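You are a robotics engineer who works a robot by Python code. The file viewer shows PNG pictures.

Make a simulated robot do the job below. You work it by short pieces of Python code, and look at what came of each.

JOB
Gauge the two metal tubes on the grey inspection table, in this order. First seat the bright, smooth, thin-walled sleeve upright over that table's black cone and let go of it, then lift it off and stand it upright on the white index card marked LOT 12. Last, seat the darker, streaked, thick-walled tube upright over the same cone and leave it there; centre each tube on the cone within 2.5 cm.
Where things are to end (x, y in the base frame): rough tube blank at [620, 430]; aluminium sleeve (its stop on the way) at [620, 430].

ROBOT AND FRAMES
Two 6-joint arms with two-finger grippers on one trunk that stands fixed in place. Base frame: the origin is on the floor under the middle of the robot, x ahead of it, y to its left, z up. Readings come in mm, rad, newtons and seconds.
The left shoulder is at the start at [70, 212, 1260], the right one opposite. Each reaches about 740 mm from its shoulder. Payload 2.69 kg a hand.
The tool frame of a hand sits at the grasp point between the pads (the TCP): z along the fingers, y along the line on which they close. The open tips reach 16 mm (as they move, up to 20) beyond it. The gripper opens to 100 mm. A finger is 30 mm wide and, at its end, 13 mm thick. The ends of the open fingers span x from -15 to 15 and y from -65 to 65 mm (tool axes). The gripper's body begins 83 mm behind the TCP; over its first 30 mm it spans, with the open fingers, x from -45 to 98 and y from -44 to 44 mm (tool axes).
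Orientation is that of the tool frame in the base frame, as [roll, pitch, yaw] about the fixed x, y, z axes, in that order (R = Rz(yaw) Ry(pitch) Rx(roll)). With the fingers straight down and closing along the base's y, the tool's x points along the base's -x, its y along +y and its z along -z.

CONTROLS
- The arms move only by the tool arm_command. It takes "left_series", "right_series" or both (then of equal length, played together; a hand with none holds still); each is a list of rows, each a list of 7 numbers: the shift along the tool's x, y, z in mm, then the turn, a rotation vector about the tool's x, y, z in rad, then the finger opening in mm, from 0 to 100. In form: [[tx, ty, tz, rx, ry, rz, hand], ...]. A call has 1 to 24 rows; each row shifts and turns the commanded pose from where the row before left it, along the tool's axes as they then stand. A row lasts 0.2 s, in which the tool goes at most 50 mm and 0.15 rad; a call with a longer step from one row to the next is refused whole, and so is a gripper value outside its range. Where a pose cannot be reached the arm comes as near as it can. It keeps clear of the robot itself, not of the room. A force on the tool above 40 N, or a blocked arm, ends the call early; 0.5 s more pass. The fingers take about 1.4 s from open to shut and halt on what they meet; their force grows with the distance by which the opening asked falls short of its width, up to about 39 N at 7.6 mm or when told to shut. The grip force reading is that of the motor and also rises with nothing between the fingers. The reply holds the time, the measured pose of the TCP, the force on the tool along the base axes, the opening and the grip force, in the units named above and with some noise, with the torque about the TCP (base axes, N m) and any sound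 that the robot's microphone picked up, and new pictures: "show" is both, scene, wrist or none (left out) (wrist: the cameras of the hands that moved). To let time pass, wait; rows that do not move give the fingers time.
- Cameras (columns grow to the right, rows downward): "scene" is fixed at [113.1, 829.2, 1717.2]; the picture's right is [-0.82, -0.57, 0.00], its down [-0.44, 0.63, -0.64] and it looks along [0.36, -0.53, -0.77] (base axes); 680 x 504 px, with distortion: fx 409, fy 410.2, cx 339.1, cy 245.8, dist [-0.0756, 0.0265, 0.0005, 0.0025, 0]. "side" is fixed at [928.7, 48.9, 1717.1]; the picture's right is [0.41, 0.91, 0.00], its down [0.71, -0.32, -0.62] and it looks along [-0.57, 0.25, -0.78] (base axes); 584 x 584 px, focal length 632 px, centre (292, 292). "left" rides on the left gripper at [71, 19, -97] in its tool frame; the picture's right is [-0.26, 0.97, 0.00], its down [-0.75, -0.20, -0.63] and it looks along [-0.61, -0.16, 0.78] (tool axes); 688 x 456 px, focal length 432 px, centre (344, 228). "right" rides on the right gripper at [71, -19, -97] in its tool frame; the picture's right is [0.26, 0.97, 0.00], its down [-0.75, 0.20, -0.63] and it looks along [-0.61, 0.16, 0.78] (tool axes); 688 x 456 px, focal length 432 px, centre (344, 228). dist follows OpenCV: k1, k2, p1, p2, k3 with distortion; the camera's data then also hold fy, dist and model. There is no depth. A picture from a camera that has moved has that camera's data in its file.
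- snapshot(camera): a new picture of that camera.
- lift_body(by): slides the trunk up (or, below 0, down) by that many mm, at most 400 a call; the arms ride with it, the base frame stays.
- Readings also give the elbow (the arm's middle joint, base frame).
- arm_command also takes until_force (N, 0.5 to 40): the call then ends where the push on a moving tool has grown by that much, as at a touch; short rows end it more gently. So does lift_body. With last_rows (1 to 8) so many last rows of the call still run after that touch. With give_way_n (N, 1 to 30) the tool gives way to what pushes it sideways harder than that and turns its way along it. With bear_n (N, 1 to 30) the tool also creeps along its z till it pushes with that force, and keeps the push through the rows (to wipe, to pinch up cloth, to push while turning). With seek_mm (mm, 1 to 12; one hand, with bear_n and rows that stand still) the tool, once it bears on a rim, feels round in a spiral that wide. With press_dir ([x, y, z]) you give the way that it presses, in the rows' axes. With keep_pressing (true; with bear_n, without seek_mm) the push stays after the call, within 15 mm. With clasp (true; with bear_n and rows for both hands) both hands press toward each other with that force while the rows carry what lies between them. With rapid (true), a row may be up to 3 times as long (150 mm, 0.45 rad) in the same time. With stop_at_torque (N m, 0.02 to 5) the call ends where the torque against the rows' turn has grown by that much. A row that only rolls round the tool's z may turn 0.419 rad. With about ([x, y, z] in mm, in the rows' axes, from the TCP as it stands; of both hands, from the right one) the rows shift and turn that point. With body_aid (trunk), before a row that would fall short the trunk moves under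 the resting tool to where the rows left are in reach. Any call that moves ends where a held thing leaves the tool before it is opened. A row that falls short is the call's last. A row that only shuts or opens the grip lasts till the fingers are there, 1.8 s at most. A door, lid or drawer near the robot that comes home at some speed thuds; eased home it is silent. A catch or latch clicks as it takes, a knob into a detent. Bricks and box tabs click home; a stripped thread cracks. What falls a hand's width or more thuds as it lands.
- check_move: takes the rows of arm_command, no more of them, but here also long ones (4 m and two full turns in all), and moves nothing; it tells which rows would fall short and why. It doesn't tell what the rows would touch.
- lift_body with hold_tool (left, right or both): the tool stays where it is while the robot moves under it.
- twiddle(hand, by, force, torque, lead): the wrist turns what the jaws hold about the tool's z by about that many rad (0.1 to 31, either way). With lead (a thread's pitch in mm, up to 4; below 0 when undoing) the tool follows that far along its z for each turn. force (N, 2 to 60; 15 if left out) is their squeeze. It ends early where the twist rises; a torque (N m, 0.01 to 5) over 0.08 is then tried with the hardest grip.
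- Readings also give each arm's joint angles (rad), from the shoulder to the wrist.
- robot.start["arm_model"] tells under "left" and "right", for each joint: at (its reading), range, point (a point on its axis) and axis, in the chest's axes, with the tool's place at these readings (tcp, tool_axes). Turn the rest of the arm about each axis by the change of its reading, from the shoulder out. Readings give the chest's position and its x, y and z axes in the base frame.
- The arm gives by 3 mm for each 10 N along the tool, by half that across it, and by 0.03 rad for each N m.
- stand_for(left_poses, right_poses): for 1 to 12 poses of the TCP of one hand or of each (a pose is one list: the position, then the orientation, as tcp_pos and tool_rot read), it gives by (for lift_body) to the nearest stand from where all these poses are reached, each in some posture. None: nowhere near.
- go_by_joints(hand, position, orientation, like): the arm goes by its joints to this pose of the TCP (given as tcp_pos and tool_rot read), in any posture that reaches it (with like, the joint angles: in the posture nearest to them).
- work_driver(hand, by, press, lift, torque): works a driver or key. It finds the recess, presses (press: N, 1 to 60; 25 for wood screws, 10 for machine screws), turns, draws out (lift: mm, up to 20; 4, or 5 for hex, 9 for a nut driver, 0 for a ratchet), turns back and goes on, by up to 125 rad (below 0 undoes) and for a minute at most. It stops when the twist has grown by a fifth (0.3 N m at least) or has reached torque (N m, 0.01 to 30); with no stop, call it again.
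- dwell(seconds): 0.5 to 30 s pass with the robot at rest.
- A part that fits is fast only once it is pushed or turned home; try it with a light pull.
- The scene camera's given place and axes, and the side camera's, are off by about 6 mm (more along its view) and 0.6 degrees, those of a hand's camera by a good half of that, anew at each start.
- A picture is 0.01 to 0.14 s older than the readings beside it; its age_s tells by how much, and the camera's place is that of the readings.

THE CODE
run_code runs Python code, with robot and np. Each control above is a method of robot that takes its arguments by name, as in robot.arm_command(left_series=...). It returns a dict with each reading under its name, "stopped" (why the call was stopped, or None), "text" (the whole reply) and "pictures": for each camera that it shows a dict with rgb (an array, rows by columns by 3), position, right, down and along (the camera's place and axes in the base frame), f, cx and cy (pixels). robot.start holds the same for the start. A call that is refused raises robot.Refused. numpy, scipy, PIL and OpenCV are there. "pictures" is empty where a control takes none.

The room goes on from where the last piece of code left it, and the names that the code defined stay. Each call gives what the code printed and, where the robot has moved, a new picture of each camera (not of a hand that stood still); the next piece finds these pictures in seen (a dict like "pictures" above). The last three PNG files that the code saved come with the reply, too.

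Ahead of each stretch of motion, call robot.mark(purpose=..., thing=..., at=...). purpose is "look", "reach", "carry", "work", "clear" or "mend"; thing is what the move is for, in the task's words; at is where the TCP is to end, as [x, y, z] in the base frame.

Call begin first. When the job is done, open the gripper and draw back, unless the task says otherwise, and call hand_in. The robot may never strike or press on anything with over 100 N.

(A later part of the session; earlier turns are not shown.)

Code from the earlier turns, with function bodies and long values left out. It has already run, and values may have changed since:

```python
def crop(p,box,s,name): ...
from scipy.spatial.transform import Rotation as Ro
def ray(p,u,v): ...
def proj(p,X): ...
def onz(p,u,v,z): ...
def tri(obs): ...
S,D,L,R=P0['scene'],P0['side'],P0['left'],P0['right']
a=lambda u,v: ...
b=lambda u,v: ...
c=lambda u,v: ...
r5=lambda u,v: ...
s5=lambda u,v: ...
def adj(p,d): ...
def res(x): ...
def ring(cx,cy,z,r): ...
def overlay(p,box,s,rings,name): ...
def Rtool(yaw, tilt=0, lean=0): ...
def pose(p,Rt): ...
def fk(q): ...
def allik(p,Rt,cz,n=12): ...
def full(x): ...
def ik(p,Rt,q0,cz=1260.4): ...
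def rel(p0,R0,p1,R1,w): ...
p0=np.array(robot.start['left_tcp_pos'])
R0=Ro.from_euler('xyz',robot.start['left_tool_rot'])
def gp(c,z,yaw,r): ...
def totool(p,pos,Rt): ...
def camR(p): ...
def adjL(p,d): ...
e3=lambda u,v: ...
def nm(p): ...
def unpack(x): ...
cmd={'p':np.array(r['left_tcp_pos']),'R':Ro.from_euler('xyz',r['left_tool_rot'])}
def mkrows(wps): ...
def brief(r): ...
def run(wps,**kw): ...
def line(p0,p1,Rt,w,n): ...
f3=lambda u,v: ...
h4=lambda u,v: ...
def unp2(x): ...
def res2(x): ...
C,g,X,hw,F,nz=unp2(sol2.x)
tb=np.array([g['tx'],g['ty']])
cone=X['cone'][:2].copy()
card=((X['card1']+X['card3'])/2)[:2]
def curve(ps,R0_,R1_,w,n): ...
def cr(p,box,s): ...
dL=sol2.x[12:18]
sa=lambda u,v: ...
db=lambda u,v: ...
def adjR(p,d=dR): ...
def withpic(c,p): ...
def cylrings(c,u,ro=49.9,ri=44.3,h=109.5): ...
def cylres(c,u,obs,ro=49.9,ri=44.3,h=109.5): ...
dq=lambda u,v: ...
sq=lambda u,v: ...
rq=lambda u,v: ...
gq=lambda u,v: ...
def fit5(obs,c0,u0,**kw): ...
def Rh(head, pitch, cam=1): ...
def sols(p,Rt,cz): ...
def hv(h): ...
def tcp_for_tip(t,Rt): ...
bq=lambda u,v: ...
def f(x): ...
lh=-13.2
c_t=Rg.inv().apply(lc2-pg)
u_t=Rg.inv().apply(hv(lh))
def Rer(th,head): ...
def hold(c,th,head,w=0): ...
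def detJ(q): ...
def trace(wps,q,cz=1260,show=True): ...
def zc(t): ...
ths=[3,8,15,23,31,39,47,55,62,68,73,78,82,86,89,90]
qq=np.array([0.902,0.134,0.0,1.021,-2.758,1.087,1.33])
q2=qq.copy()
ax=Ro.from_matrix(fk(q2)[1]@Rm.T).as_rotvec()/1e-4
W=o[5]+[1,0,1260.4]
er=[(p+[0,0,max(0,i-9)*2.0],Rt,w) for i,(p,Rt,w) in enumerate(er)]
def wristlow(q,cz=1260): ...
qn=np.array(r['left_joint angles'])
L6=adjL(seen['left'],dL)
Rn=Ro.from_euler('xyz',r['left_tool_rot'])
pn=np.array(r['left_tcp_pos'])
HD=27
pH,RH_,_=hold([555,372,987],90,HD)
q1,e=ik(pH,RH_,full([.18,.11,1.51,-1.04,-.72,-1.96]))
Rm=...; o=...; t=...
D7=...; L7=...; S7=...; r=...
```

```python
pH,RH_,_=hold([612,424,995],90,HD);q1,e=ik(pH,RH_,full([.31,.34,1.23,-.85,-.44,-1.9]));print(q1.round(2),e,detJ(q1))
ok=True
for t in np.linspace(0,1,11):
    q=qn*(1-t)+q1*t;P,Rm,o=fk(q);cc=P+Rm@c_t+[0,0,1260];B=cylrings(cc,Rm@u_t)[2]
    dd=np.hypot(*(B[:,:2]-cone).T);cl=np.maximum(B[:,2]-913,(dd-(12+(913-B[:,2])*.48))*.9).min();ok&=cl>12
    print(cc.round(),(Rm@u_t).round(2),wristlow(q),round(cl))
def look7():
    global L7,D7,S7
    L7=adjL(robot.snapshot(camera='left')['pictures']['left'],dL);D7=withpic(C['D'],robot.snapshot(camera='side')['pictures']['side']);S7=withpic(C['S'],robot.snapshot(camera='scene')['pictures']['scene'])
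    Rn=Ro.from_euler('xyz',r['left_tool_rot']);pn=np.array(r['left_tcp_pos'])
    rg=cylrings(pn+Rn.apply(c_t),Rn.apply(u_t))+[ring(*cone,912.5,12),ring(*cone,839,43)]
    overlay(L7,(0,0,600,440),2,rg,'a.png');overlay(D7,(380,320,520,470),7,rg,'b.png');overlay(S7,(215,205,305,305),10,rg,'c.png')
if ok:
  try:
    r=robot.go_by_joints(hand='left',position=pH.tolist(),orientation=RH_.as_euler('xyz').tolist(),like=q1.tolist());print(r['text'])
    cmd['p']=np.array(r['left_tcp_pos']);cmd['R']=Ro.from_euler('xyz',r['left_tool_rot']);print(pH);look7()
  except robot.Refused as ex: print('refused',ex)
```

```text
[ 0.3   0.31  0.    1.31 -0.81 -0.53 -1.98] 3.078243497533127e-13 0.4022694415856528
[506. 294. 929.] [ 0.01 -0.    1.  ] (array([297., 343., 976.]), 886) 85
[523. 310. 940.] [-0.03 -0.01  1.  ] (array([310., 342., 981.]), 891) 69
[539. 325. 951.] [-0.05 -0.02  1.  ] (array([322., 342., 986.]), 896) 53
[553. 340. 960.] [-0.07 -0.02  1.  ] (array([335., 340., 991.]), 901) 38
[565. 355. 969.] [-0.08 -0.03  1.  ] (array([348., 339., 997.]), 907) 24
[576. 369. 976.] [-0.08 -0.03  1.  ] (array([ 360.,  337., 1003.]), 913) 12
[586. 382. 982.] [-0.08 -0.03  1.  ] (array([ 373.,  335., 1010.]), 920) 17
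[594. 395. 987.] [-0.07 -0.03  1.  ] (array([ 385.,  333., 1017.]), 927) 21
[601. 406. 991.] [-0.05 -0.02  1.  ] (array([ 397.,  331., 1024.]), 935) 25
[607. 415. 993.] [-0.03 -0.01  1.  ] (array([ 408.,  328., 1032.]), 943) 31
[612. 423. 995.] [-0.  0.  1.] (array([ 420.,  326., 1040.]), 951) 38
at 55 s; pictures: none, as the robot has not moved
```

```python
def jpath(qa_,qb_,pend,Rend,n,w=0):
    out=[];Pa,Ra,_=fk(qa_);dp=cmd['p']-(Pa+[0,.9,1260.4]);dr=(cmd['R']*Ro.from_matrix(Ra).inv()).as_rotvec()
    for i in range(1,n+1):
        t=.5-.5*np.cos(np.pi*i/n);P,Rm,_=fk(qa_*(1-t)+qb_*t)
        out.append((P+[0,.9,1260.4]+dp*(1-t),Ro.from_rotvec(dr*(1-t))*Ro.from_matrix(Rm),w))
    return out
cands={}
for cc in([555,372,990],[590,400,1000],[612,424,1005],[545,350,950]):
  for hd in(27,35):
    pH,RH_,_=hold(cc,90,hd);q1,e=ik(pH,RH_,full([.31,.34,1.23,-.95,-.54,-1.9]))
    for n in(10,14):
        w=jpath(qn,q1,pH,RH_,n);t=robot.check_move(left_series=mkrows(w+[hold([*cone,990],90,HD),hold([*cone,893],90,HD)]))['text'];print(cc,hd,n,t[:170]);cands[(tuple(cc),hd,n)]=w
```

```text
[555, 372, 990] 27 10 every row is in reach
[555, 372, 990] 27 14 every row is in reach
[555, 372, 990] 35 10 every row is in reach
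[555, 372, 990] 35 14 every row is in reach
[590, 400, 1000] 27 10 every row is in reach
[590, 400, 1000] 27 14 every row is in reach
[590, 400, 1000] 35 10 every row is in reach
[590, 400, 1000] 35 14 every row is in reach
[612, 424, 1005] 27 10 every row is in reach
[612, 424, 1005] 27 14 every row is in reach
[612, 424, 1005] 35 10 every row is in reach
[612, 424, 1005] 35 14 every row is in reach
[545, 350, 950] 27 10 every row is in reach
[545, 350, 950] 27 14 every row is in reach
[545, 350, 950] 35 10 every row is in reach
[545, 350, 950] 35 14 every row is in reach
at 55 s; pictures: scene, side
```

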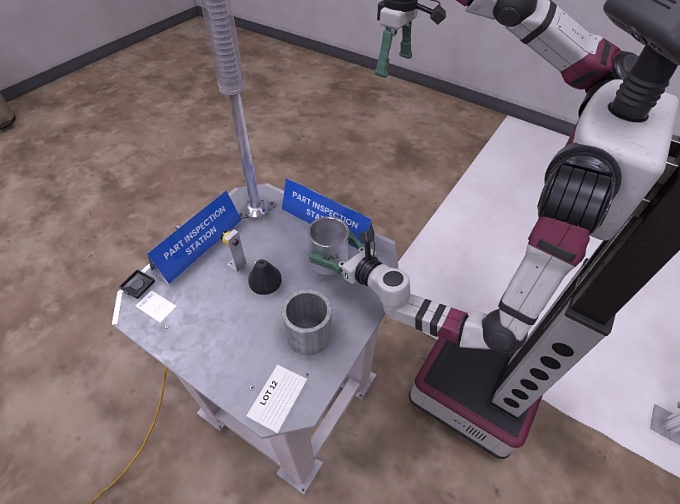

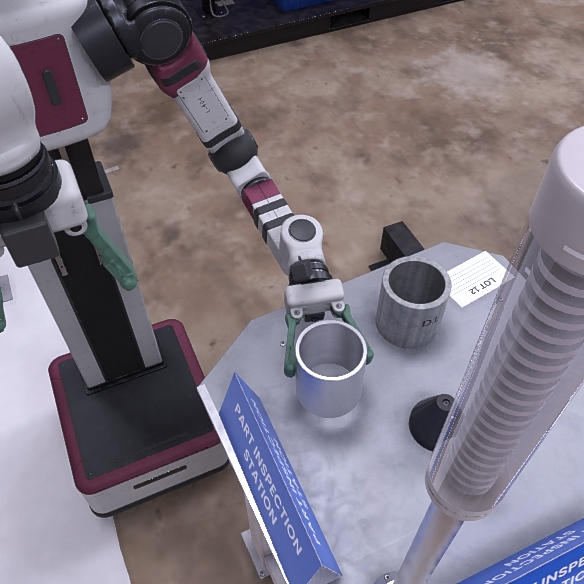

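```python
w=cands[((555,372,990),27,10)];print(max(np.linalg.norm(x[3:6]) for x in mkrows(w)))
robot.mark(purpose='carry',thing='bright thin-walled sleeve',at=hold([*cone,894],90,HD)[0].tolist())
r=run(w);err=np.array(r['left_tcp_pos'])-cmd['p'];print('err',err,(Ro.from_euler('xyz',r['left_tool_rot'])*cmd['R'].inv()).as_rotvec())
if not r['stopped'] and np.linalg.norm(err)<8 and r['left_joint angles'][5]<-.4:
    p,Rt,_=hold([*cone,982],90,HD)
    r=run(curve([cmd['p'],p],cmd['R'],Rt,0,6));print('err',np.array(r['left_tcp_pos'])-cmd['p'])
look7()
```

```text
0.11759011029112015
time: 56.8
left_tcp_pos: [542.8, 366.0, 995.8]
left_tool_rot: [3.129, -1.38, 0.485]
left_ft_force: [-0.2, -0.1, -5.2]
left_ft_torque: [-0.03, 0.09, 0.02]
left_gripper_width: 100.2
left_finger_force: 36.9
left_joint angles: [0.11, 0.127, 0.0, 1.616, -0.862, -0.611, -2.136]
left_elbow: [128.9, 248.0, 982.1]
left joints allow a turn about the tool's z of: [0.873, -5.061]
chest position: [1.3, 2.1, 1259.6]
err [ 0.66964449 -0.42044978 -0.98018215] [-0.00302963  0.0004499  -0.00115158]
time: 58.4
left_tcp_pos: [604.1, 422.8, 986.0]
left_tool_rot: [3.126, -1.381, 0.488]
left_ft_force: [0.6, 0.4, -6.0]
left_ft_torque: [-0.05, 0.08, 0.01]
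left_gripper_width: 100.2
left_finger_force: 36.3
left_joint angles: [0.305, 0.325, 0.0, 1.215, -0.916, -0.468, -1.847]
left_elbow: [190.1, 298.8, 1007.5]
left joints allow a turn about the tool's z of: [1.047, -4.887]
chest position: [1.3, 2.5, 1259.6]
err [-2.10910055  0.43105926 -2.78018215]
at 58 s; pictures: scene, left, side, a.png, b.png, c.png
```

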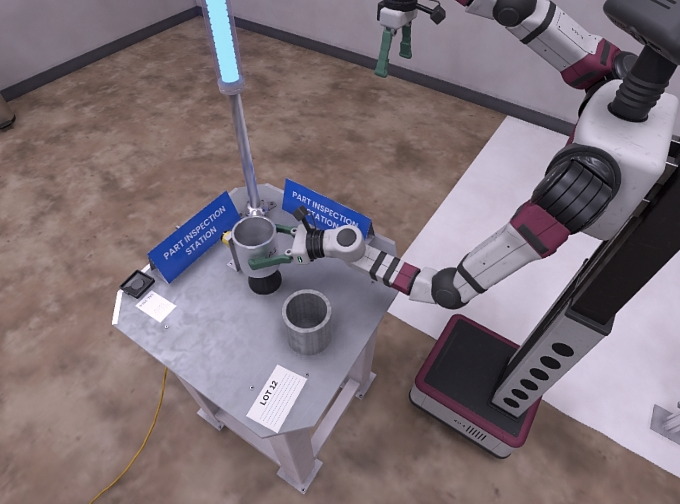

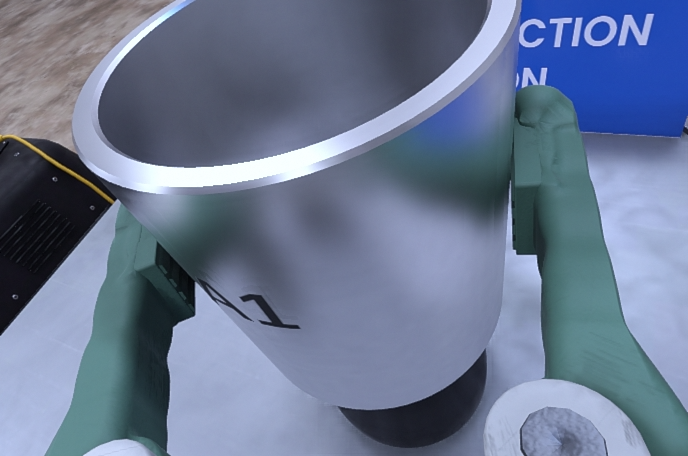

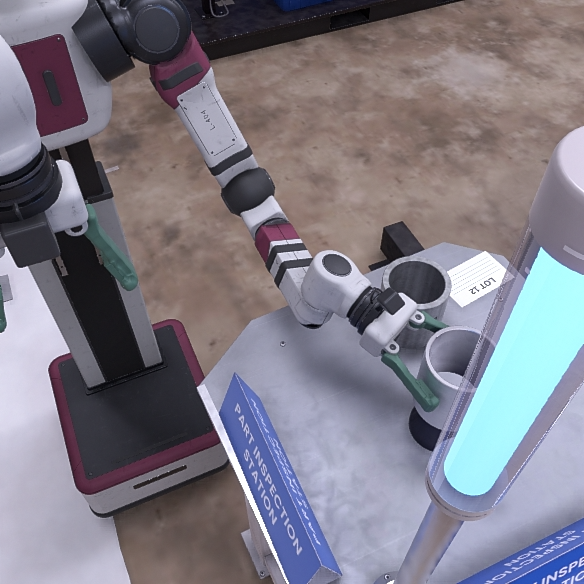

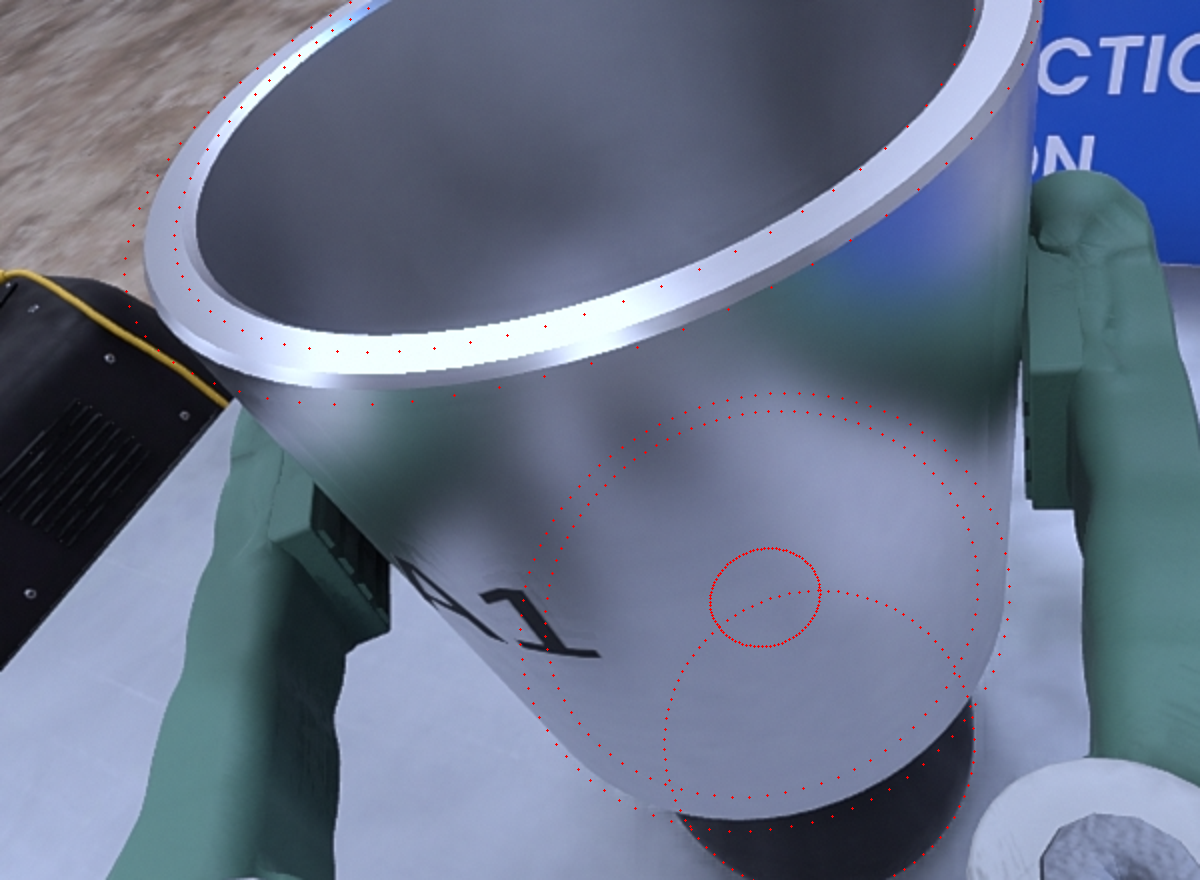

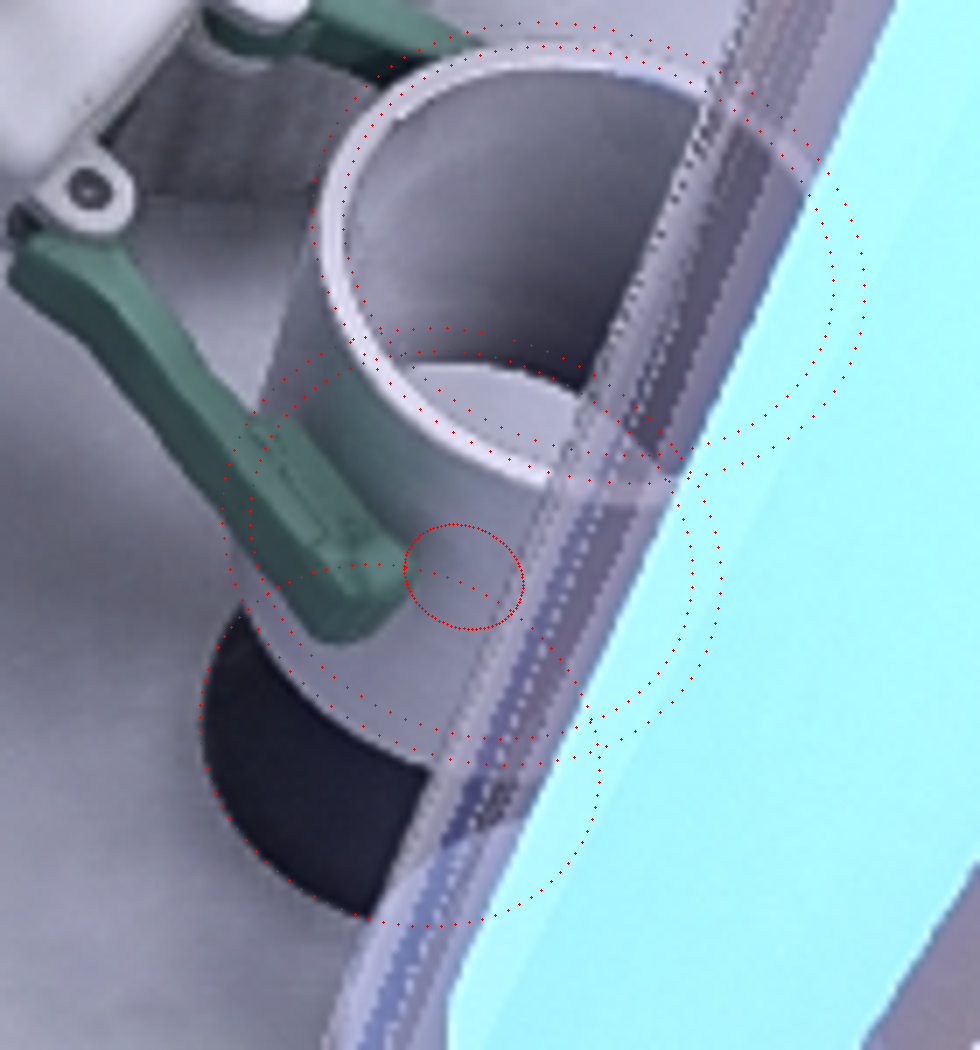

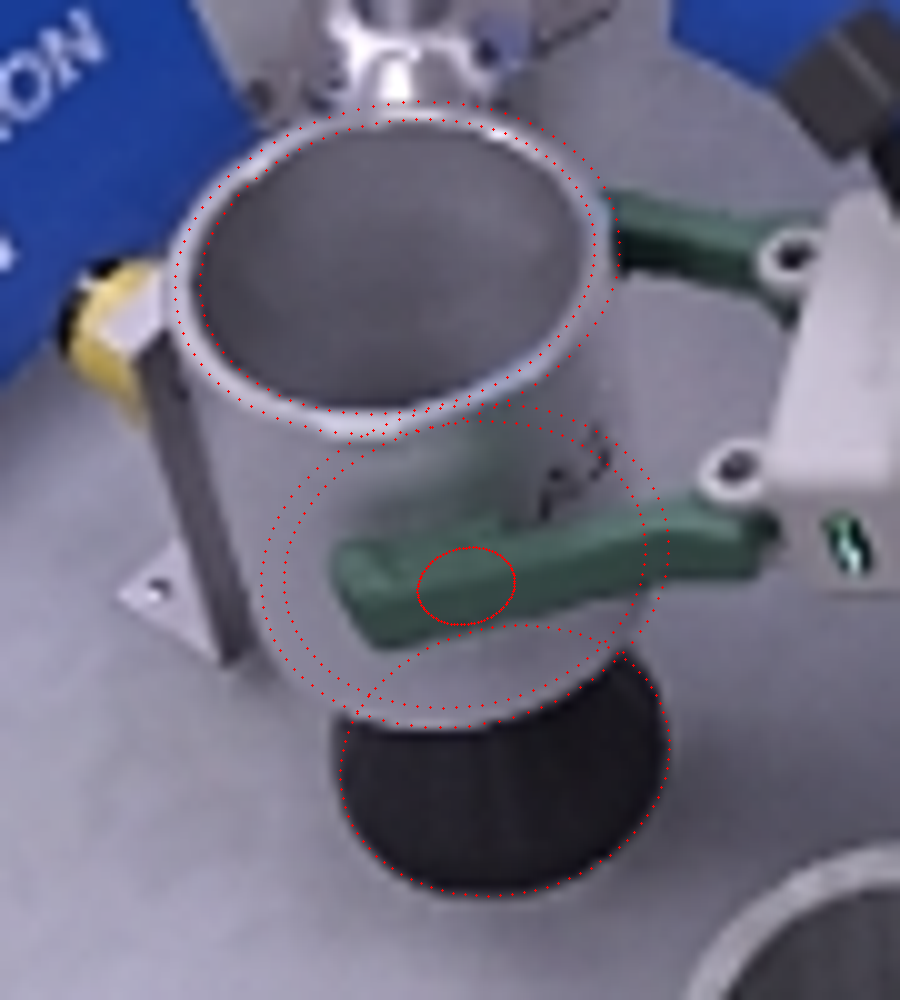

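```python
l7=lambda u,v:(L7,u/2-.5,v/2-.5);d7=lambda u,v:(D7,380+u/7-.5,320+v/7-.5);s7=lambda u,v:(S7,215+u/10-.5,205+v/10-.5)
oL=[('ti',*l7(197,220)),('ti',*l7(400,334)),('ti',*l7(700,262)),('ti',*l7(900,137)),('ti',*l7(975,10)),('ti',*l7(300,66)),('to',*l7(144,245)),('sil',*l7(470,644)),('sil',*l7(1012,480)),('bo',*l7(745,820)),('bo',*l7(900,771)),('bo',*l7(970,697)),('bo',*l7(640,799))]
oD=[('to',*d7(318,225)),('to',*d7(555,40)),('to',*d7(530,486)),('ti',*d7(346,225)),('ti',*d7(560,68)),('bo',*d7(300,699)),('bo',*d7(420,771)),('bi',*d7(470,362))]
oS=[('to',*s7(166,287)),('to',*s7(410,104)),('to',*s7(612,245)),('to',*s7(370,440)),('ti',*s7(192,288)),('ti',*s7(372,412)),('ti',*s7(588,245)),('ti',*s7(410,123)),('bo',*s7(430,729)),('bo',*s7(590,680))]
Rn=Ro.from_euler('xyz',r['left_tool_rot']);pn=np.array(r['left_tcp_pos']);c0=pn+Rn.apply(c_t);print(c0,Rn.apply(u_t))
for n,o in(('L',oL),('DS',oD+oS),('all',oL+oD+oS)):
    c_,u_,e_=fit5(o,c0,[0,0,1]);print(n,c_.round(1),u_.round(3),'bottom',(c_-54.75*u_).round(1),np.abs(e_).max())
print(cone,[round(np.hypot(*(onz(L7,u,v,839)[:2]-cone)),1) for u,v in((487,372),(410,447.5),(350,421),(460,428))])
```

```text
[616.98050356 428.34461786 979.21178663] [-6.97787255e-04  3.06343353e-03  9.99995064e-01]
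L [619.3 429.2 977.8] [ 0.009 -0.003  1.   ] bottom [618.8 429.3 923.1] 0.3
DS [619.1 427.8 976.5] [0.014 0.01  1.   ] bottom [618.4 427.2 921.7] 1.1
all [619.4 428.9 977.3] [ 0.006 -0.002  1.   ] bottom [619.1 428.9 922.6] 1.8
[619.07874504 427.94849096] [np.float64(43.1), np.float64(43.3), np.float64(43.3), np.float64(43.0)]
at 58 s; pictures: none, as the robot has not moved
```

```python
want=pn[:2]+[0.1,-0.8];zseat=pn[2]-84
robot.mark(purpose='carry',thing='bright thin-walled sleeve',at=[*want.tolist(),float(zseat)])
Rk=cmd['R']
r=run(line(cmd['p'],cmd['p']+[0.1,-0.8,-60],Rk,0,7))
pa=np.array(r['left_tcp_pos']);corr=np.clip(want-pa[:2],-3,3);print('corr',corr)
if not r['stopped'] and r['left_ft_force'][2]<-3:
    dz=pa[2]-zseat+5;st=cmd['p'].copy()
    r=run([(st+[*(corr*min(1,i/2)),-dz*i/10],Rk,0) for i in range(1,11)],until_force=5);print(want,zseat)
```

```text
time: 60.2
left_tcp_pos: [604.4, 420.7, 926.8]
left_tool_rot: [3.128, -1.383, 0.484]
left_ft_force: [-0.4, -1.0, -5.3]
left_ft_torque: [-0.01, 0.09, -0.04]
left_gripper_width: 100.2
left_finger_force: 36.4
left_joint angles: [0.321, 0.354, 0.0, 0.901, -1.545, -0.347, -1.138]
left_elbow: [191.7, 305.6, 1017.4]
left joints allow a turn about the tool's z of: [1.745, -4.189]
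chest position: [1.4, 2.5, 1259.6]
corr [-0.2  1.3]
time: 62.8
left_tcp_pos: [603.6, 421.5, 905.0]
left_tool_rot: [-3.141, -1.381, 0.471]
left_ft_force: [0.2, 0.2, -2.8]
left_ft_torque: [-0.12, -0.07, 0.01]
left_gripper_width: 100.2
left_finger_force: 36.6
left_joint angles: [0.347, 0.374, 0.0, 0.775, -1.81, -0.344, -0.846]
left_elbow: [199.5, 305.1, 1019.7]
left joints allow a turn about the tool's z of: [2.094, -3.84]
chest position: [-0.3, 0.5, 1260.6]
stopped in row 10 (left hand): the force on the tool changed by as much as was asked; the commanded pose now lies on the row's line, as far along as the tool got
[604.2 422. ] 902.0
at 63 s; pictures: scene, left, side
```

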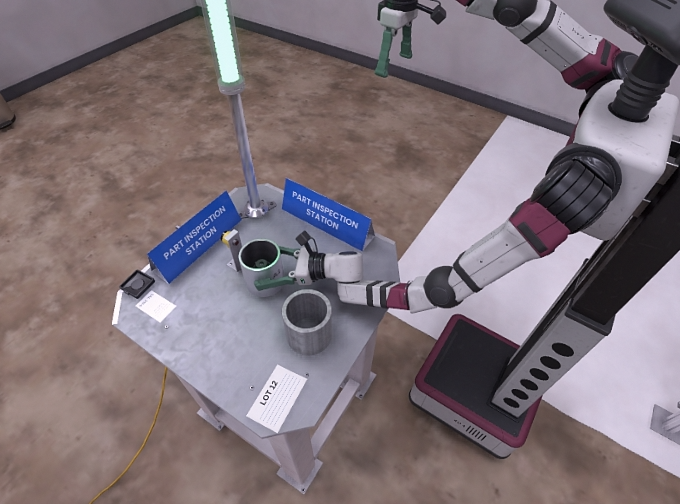

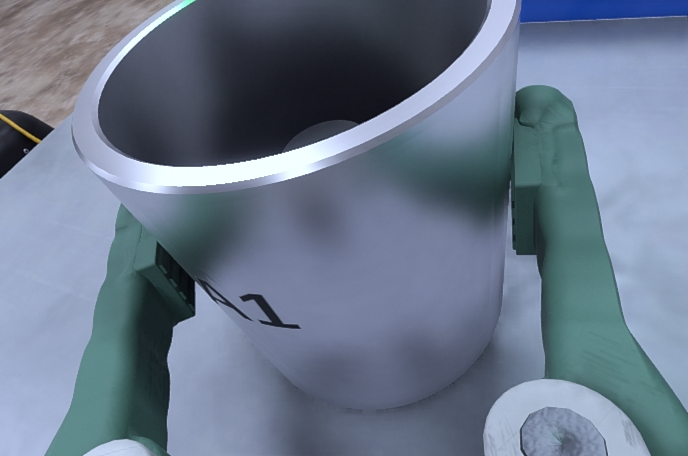

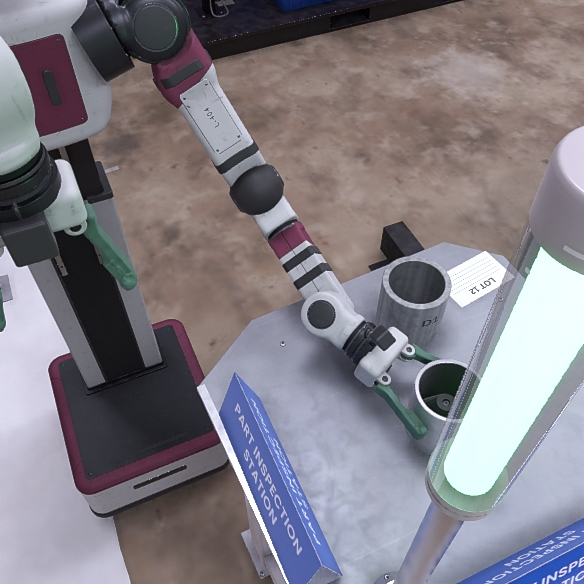

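```python
pS=cmd['p'].copy();RSeat=cmd['R'];back=pS-38*hv(HD)+[0,0,1]
robot.mark(purpose='clear',thing='bright thin-walled sleeve',at=back.tolist())
r=run([(pS-[0,0,.8],RSeat,0),(pS-[0,0,.8],RSeat,100),(pS-[0,0,.8],RSeat,100),(pS-[0,0,.8],RSeat,100)])
if r['left_finger_force']<6:
    r=run(line(cmd['p'],back,RSeat,100,5))
    rd=robot.dwell(seconds=1.5)
    L8=adjL(robot.snapshot(camera='left')['pictures']['left'],dL);D8=withpic(C['D'],robot.snapshot(camera='side')['pictures']['side']);S8=withpic(C['S'],robot.snapshot(camera='scene')['pictures']['scene'])
    rg=cylrings(np.array([*cone,893.8]),np.array([0,0,1.]))
    overlay(L8,(0,0,600,440),2,rg,'a.png');overlay(D8,(360,330,500,480),7,rg,'b.png');overlay(S8,(215,215,315,315),10,rg,'c.png')
```

```text
time: 64.5
left_tcp_pos: [603.5, 422.9, 901.5]
left_tool_rot: [-3.129, -1.38, 0.46]
left_ft_force: [-0.7, -0.9, 0.5]
left_mean force: [-0.47, -0.17, 0.69]
left_ft_torque: [-0.01, -0.03, 0.09]
left_gripper_width: 100.2
left_finger_force: 0.2
left_joint angles: [0.353, 0.375, 0.0, 0.756, -1.843, -0.344, -0.81]
left_elbow: [204.7, 309.8, 1020.3]
left joints allow a turn about the tool's z of: [2.094, -3.84]
chest position: [-0.5, 0.2, 1260.6]
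time: 65.8
left_tcp_pos: [570.3, 405.0, 904.3]
left_tool_rot: [-3.127, -1.38, 0.459]
left_ft_force: [-0.1, -0.2, -0.6]
left_ft_torque: [0.0, 0.04, 0.01]
left_gripper_width: 100.2
left_finger_force: 0.1
left_joint angles: [0.213, 0.311, 0.0, 0.99, -1.62, -0.374, -1.096]
left_elbow: [159.3, 296.6, 998.7]
left joints allow a turn about the tool's z of: [1.92, -4.014]
chest position: [-0.7, 0.1, 1260.6]
at 67 s; pictures: scene, left, side, a.png, b.png, c.png
```

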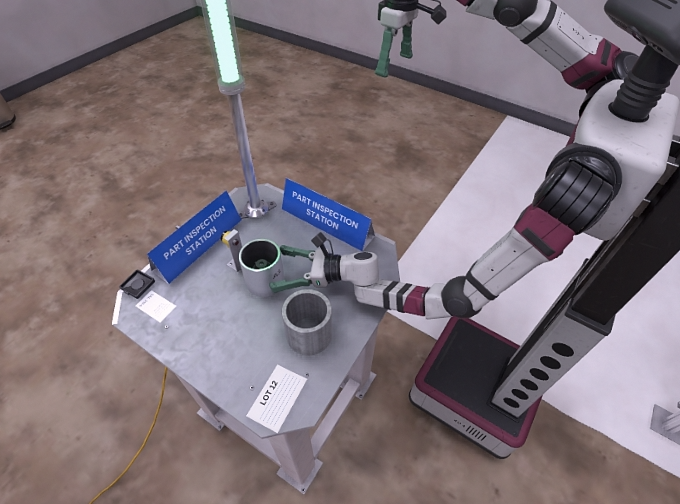

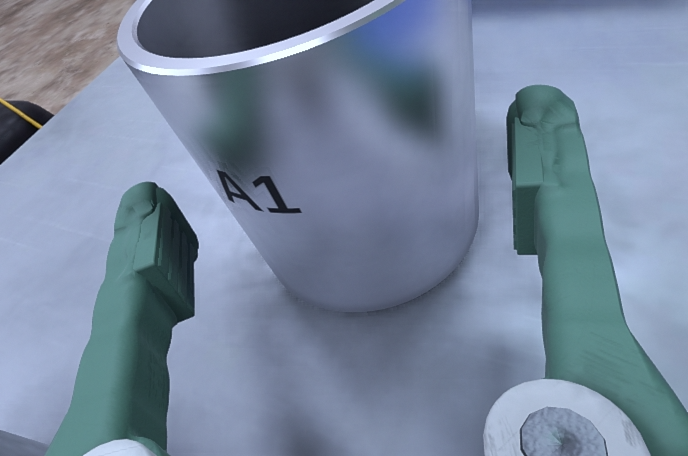

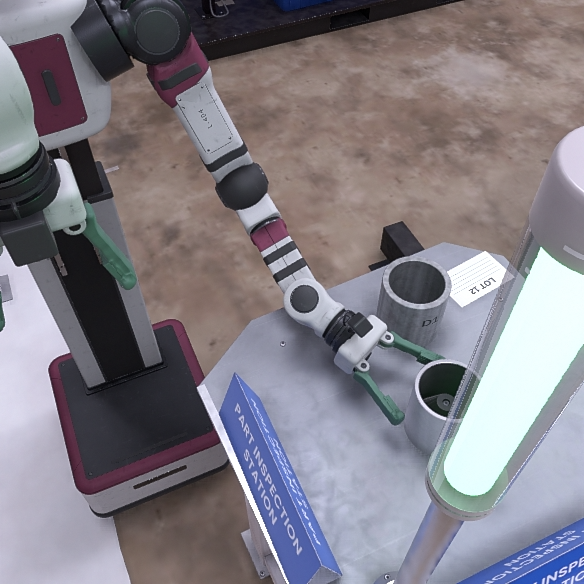

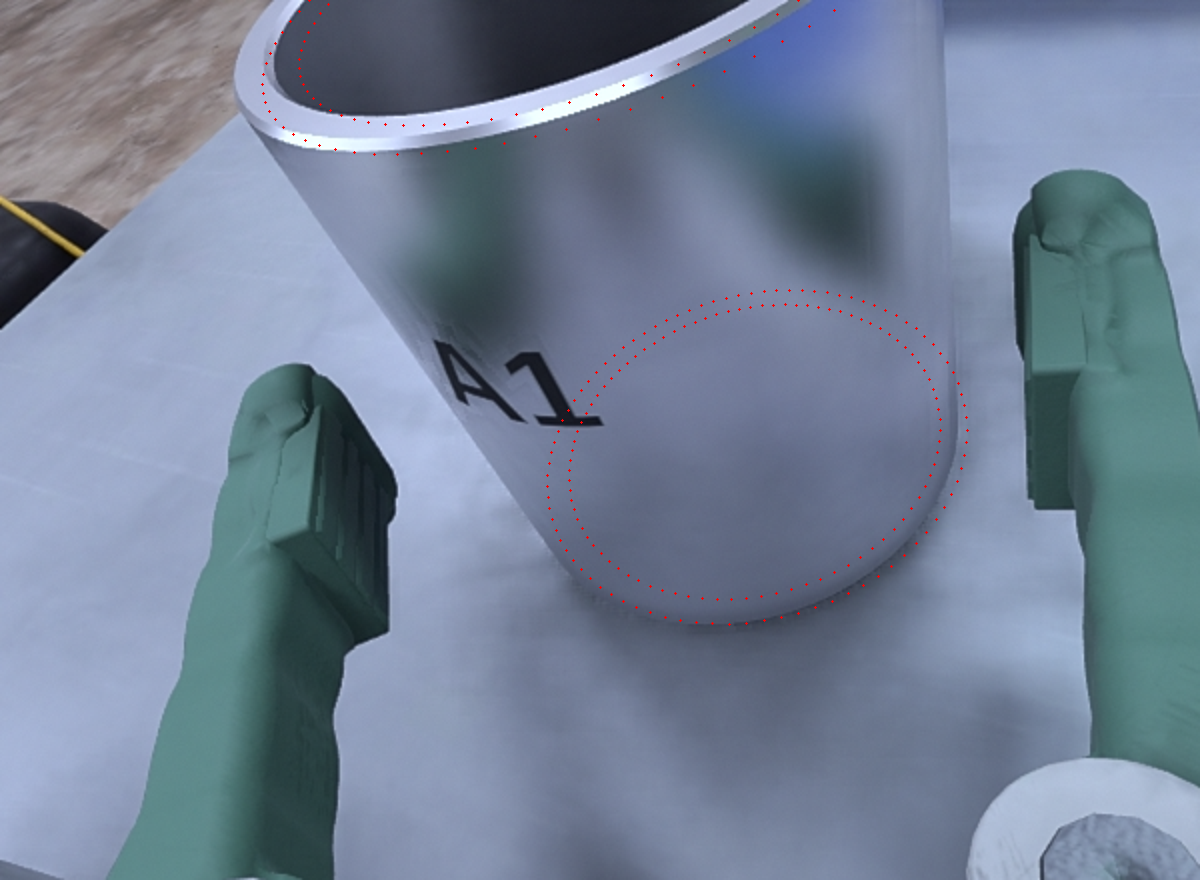

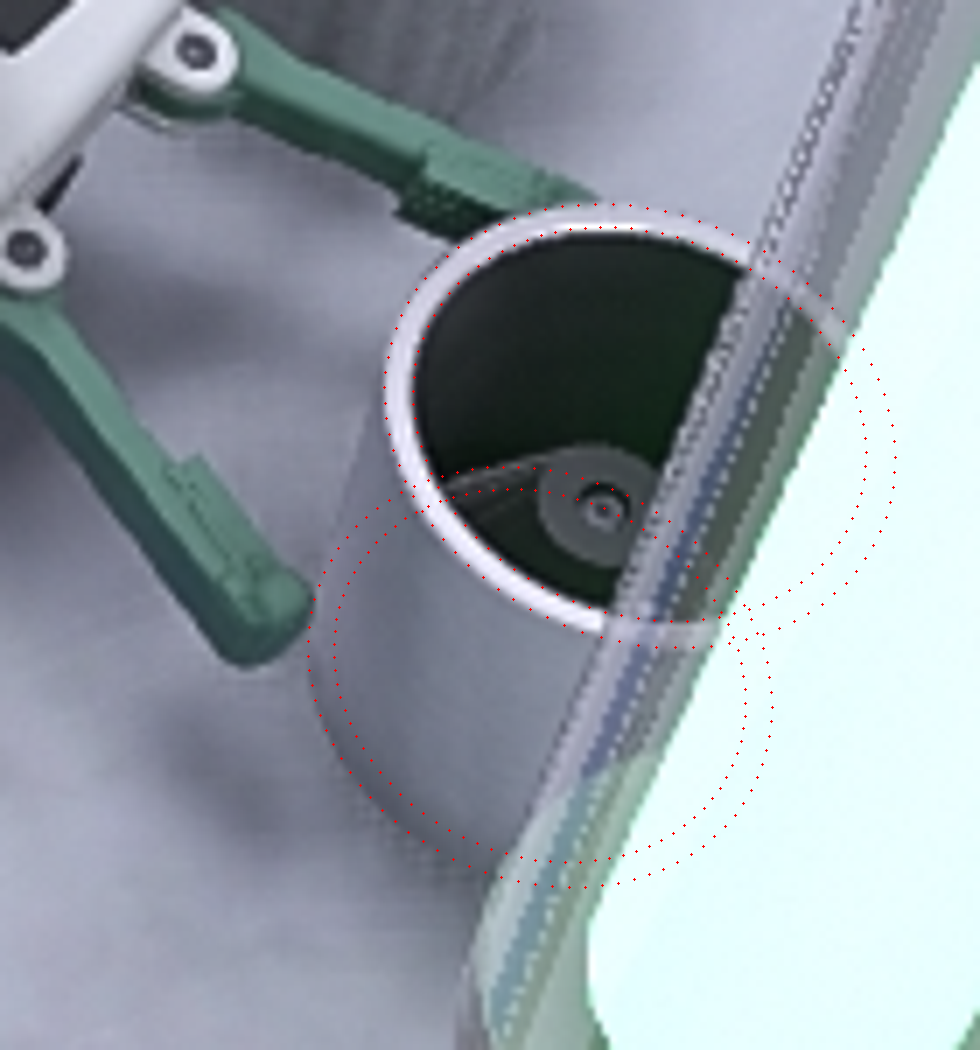

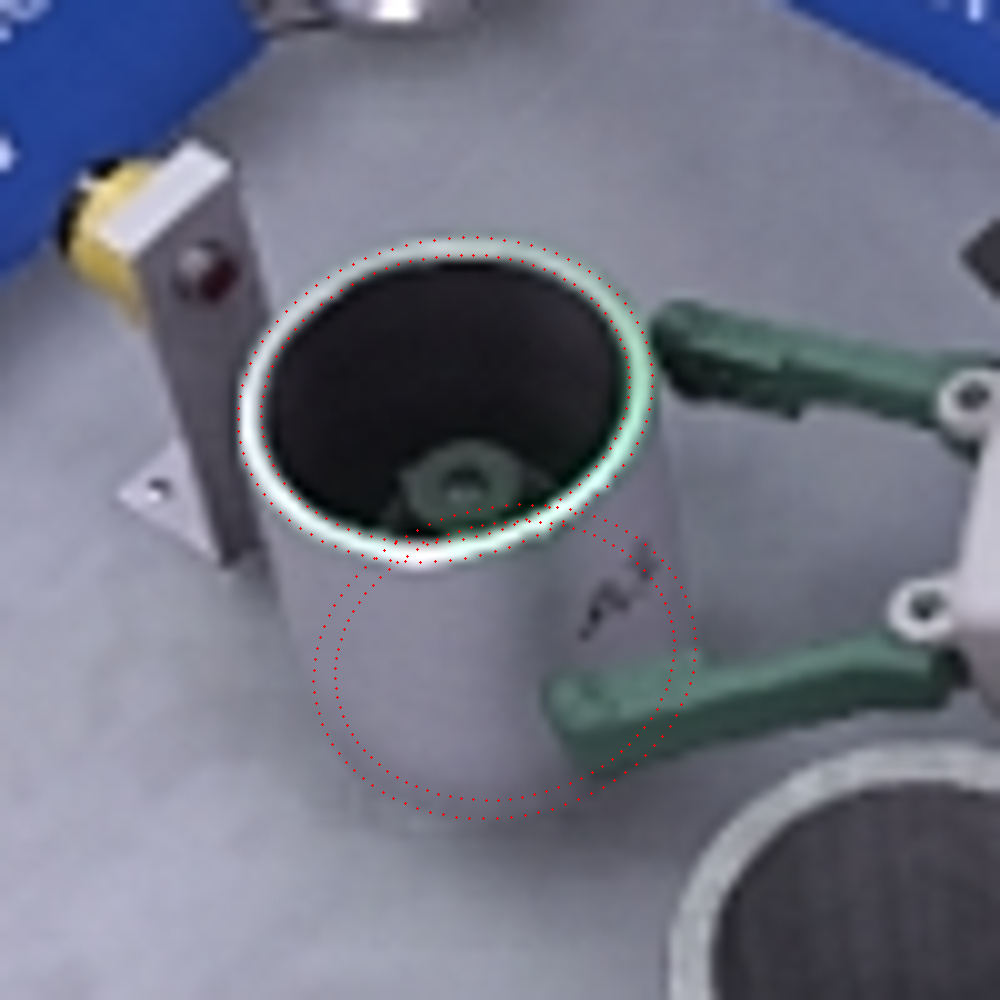

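```python
LT=totool(adj(L,dL),p0,R0)   # hand camera in the tool frame
def intool(p): q=dict(LT);q['rgb']=p['rgb'];return q
T7=intool(L7);T8=intool(L8)
cg,ug,e_=fit5([(k,T7,u,v) for k,_,u,v in oL],c_t,u_t);print('gripped',cg.round(1),ug.round(3),e_)
l8=lambda u,v:(T8,u/2-.5,v/2-.5)
o8=[('ti',*l8(274,68)),('ti',*l8(390,115)),('ti',*l8(600,70)),('ti',*l8(745,2)),('ti',*l8(305,2)),('to',*l8(234,82)),('sil',*l8(500,469)),('sil',*l8(950,220)),('bo',*l8(715,624)),('bo',*l8(900,546)),('bo',*l8(957,430)),('bo',*l8(620,602))]
c8,u8,e_=fit5(o8,c_t+[7,0,37],u_t);print('now',c8.round(1),u8.round(3),e_)
mv=RSeat.apply(c8-cg);print('move',mv.round(1),'nominal',(pS-back).round(1))
mv[2]=1.0
assert np.linalg.norm(mv[:2]-(pS-back)[:2])<5
tgt=cmd['p']+mv
robot.mark(purpose='reach',thing='bright thin-walled sleeve',at=tgt.tolist())
r=run(line(cmd['p'],tgt+0.7*hv(HD),RSeat,100,7))
if not r['stopped']:
    r=run([(cmd['p'],RSeat,0)],show='wrist');L9=r['pictures']['left']
    overlay(intool(L9),(0,0,600,440),2,cylrings(cg,ug),'a.png')
```

```text
gripped [-8.1 -0.6 15.8] [ 0.983  0.012 -0.183] [-0.1 -0.1 -0.   0.2 -0.1 -0.1  0.3  0.1  0.1 -0.   0.1 -0.1 -0.1]
now [-0.2 -0.7 52.8] [ 0.982 -0.009 -0.19 ] [ 0.  -0.1  0.   0.  -0.3  0.3 -0.2  0.1  0.4 -0.1 -0.2 -0.3]
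move [33.6 17.2  0.8] nominal [33.9 17.3 -1. ]
time: 69.0
left_tcp_pos: [604.9, 423.4, 905.4]
left_tool_rot: [-3.132, -1.379, 0.461]
left_ft_force: [-1.6, -1.6, -0.7]
left_ft_torque: [-0.01, -0.01, -0.01]
left_gripper_width: 100.2
left_finger_force: 0.2
left_joint angles: [0.354, 0.375, 0.0, 0.763, -1.817, -0.342, -0.838]
left_elbow: [204.4, 307.8, 1020.4]
left joints allow a turn about the tool's z of: [2.094, -3.84]
chest position: [-0.9, 0.8, 1259.9]
time: 70.0
left_tcp_pos: [604.9, 423.4, 905.4]
left_tool_rot: [-3.13, -1.381, 0.461]
left_ft_force: [-0.4, 0.6, -0.2]
left_mean force: [-0.59, -0.53, 0.16]
left_ft_torque: [-0.02, -0.01, 0.0]
left_gripper_width: 100.2
left_finger_force: 35.3
left_joint angles: [0.353, 0.375, 0.0, 0.764, -1.819, -0.342, -0.838]
left_elbow: [202.0, 310.2, 1020.7]
left joints allow a turn about the tool's z of: [2.094, -3.84]
chest position: [-0.6, 0.8, 1259.9]
at 70 s; pictures: scene, left, side, a.png
```

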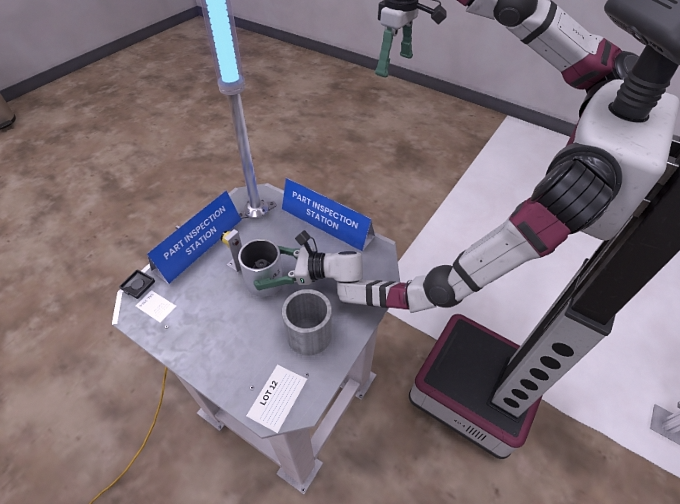

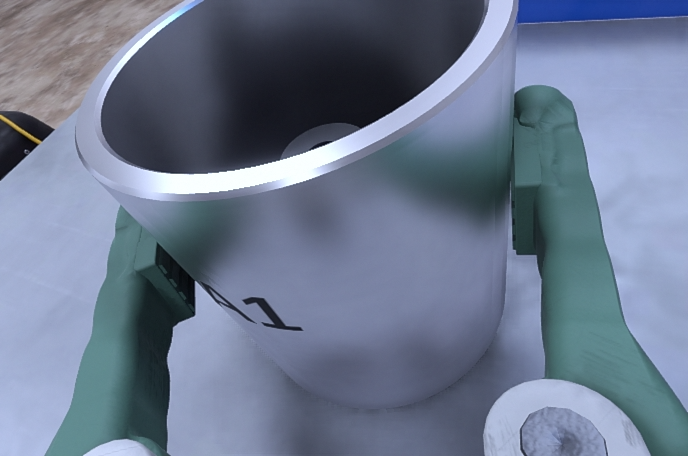

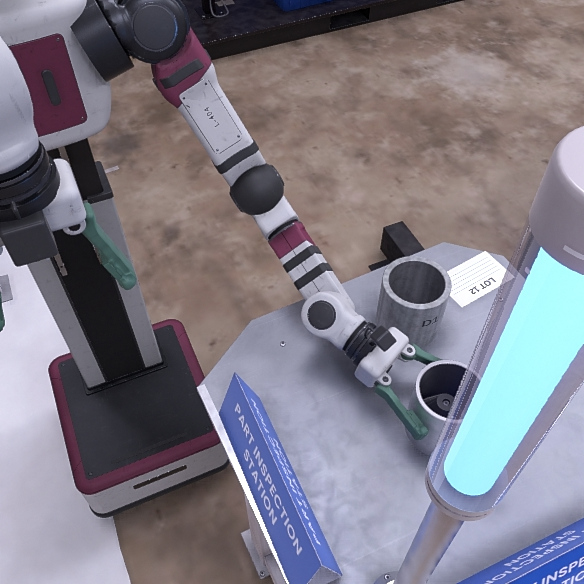

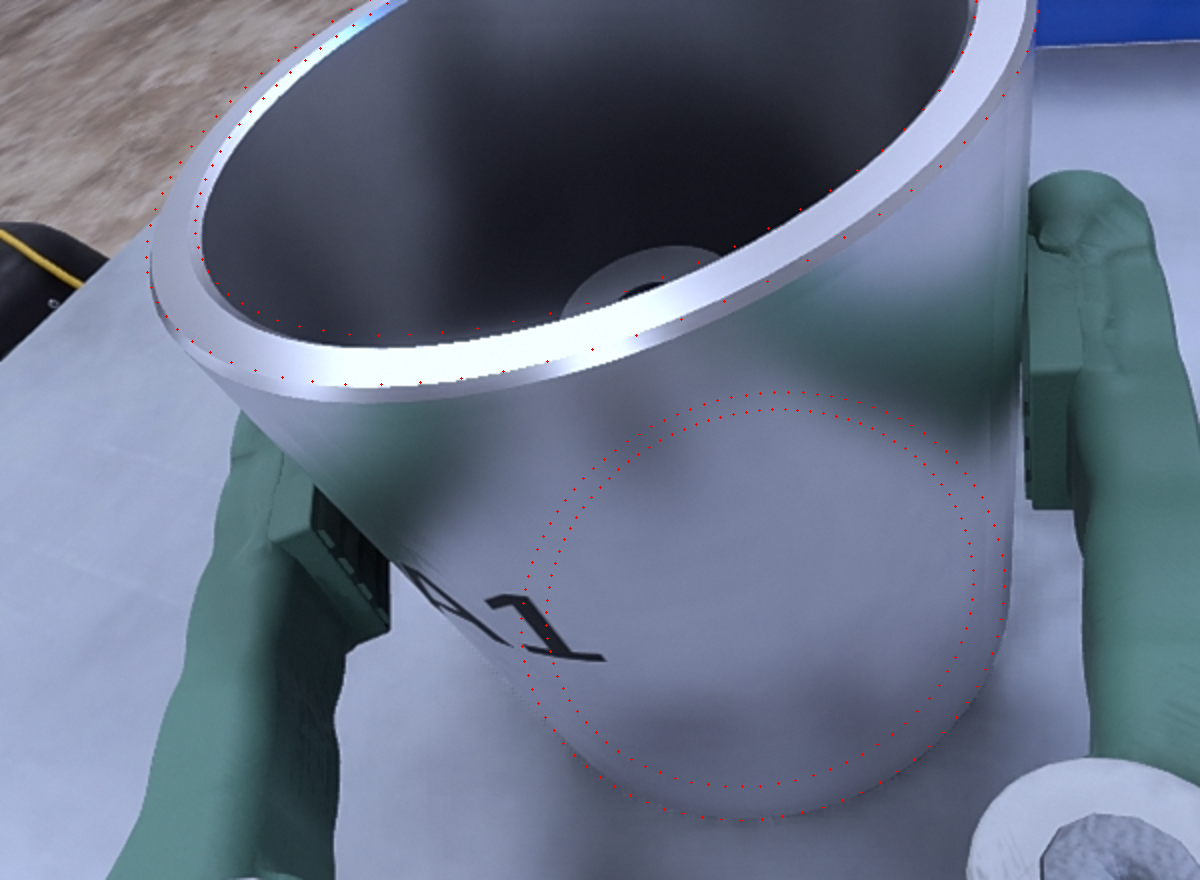

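```python
pS2=np.array(r['left_tcp_pos']);cmd['p']=pS2.copy();Rb=cmd['R']
off=pS2-np.array([*(cone+[.5,.5]),894])
def hold2(c,hd,w=0):
    Z=Ro.from_euler('z',hd-HD,degrees=True);return (np.array(c,float)+Z.apply(off),Z*Rb,w)
HC=50;pC,RC,_=hold2([*card,894],HC)
robot.mark(purpose='carry',thing='bright thin-walled sleeve',at=pC.tolist())
r=run(line(cmd['p'],pS2+[0,0,25],Rb,0,4))
if not r['stopped'] and r['left_ft_force'][2]<-3.5 and r['left_gripper_width']>99:
    cs=curve([[*cone,919],[*cone,975],[612,445,1012],[560,560,1022],[470,628,1020],[405,645,1005],[*card,965],[*card,925]],Rb,Rb,0,22)
    wps=[hold2(c_,HD+(HC-HD)*np.clip((c_[1]-cone[1])/170,0,1)) for c_,_,_ in cs]
    q=np.array(r['left_joint angles']);okk=True
    for p,Rt,w in wps:
        q,e=ik(p,Rt,q);W,low=wristlow(q);dist=np.hypot(*(W[:2]-tb));print(p.round(),round(detJ(q),2),W,low,round(dist));okk&=(low>962 or dist>125)
    t=robot.check_move(left_series=mkrows(wps+[(pC-[0,0,4],RC,0)]))['text'];print(t,okk)
    if okk and t.startswith('every row'):
        r=run(wps);print('err',np.array(r['left_tcp_pos'])-cmd['p'])
```

```text
time: 71.7
left_tcp_pos: [603.3, 422.1, 930.1]
left_tool_rot: [-3.131, -1.376, 0.461]
left_ft_force: [0.7, 0.0, -5.4]
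left_ft_torque: [-0.01, 0.06, 0.02]
left_gripper_width: 100.2
left_finger_force: 35.1
left_joint angles: [0.319, 0.353, 0.0, 0.922, -1.477, -0.347, -1.215]
left_elbow: [190.6, 305.1, 1013.7]
left joints allow a turn about the tool's z of: [1.745, -4.189]
chest position: [2.0, 0.2, 1259.8]
[604. 423. 933.] 0.32 [425. 330. 971.] 882 155
[604. 423. 941.] 0.32 [425. 330. 979.] 889 155
[604. 423. 953.] 0.32 [425. 330. 992.] 901 155
[604. 423. 970.] 0.34 [ 425.  330. 1008.] 918 155
[604. 423. 990.] 0.37 [ 425.  331. 1028.] 939 154
[ 601.  432. 1016.] 0.43 [ 423.  336. 1054.] 966 149
[ 594.  448. 1026.] 0.46 [ 421.  345. 1064.] 976 141
[ 584.  474. 1029.] 0.49 [ 418.  360. 1068.] 979 126
[ 572.  506. 1032.] 0.52 [ 414.  380. 1070.] 981 107
[ 556.  539. 1033.] 0.54 [ 409.  400. 1072.] 982 88
[ 536.  564. 1033.] 0.55 [ 398.  417. 1072.] 982 76
[ 510.  587. 1033.] 0.56 [ 381.  432. 1071.] 981 74
[ 481.  607. 1032.] 0.51 [ 351.  452. 1071.] 980 88
[ 451.  620. 1031.] 0.47 [ 322.  465. 1069.] 979 112
[ 417.  630. 1026.] 0.42 [ 288.  474. 1064.] 974 144
[ 395.  634. 1018.] 0.4 [ 265.  479. 1056.] 966 167
[387. 635. 998.] 0.4 [ 258.  480. 1037.] 947 174
[385. 636. 975.] 0.41 [ 256.  480. 1013.] 924 176
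[385. 636. 958.] 0.42 [256. 480. 997.] 908 176
[385. 636. 946.] 0.42 [256. 480. 985.] 897 176
[385. 636. 939.] 0.42 [256. 480. 977.] 890 176
[385. 636. 936.] 0.43 [256. 480. 975.] 888 176
every row is in reach True
time: 76.4
left_tcp_pos: [384.2, 634.4, 937.0]
left_tool_rot: [3.126, -1.382, 0.891]
left_ft_force: [0.3, -0.4, -4.8]
left_ft_torque: [-0.08, 0.08, 0.02]
left_gripper_width: 100.2
left_finger_force: 35.4
left_joint angles: [-0.208, 0.737, 0.0, 1.216, -1.11, -0.579, -1.025]
left_elbow: [40.3, 405.7, 1050.0]
left joints allow a turn about the tool's z of: [1.92, -4.014]
chest position: [1.5, 1.8, 1259.7]
err [-0.87909599 -1.15947977  0.6       ]
at 76 s; pictures: scene, left, side
```

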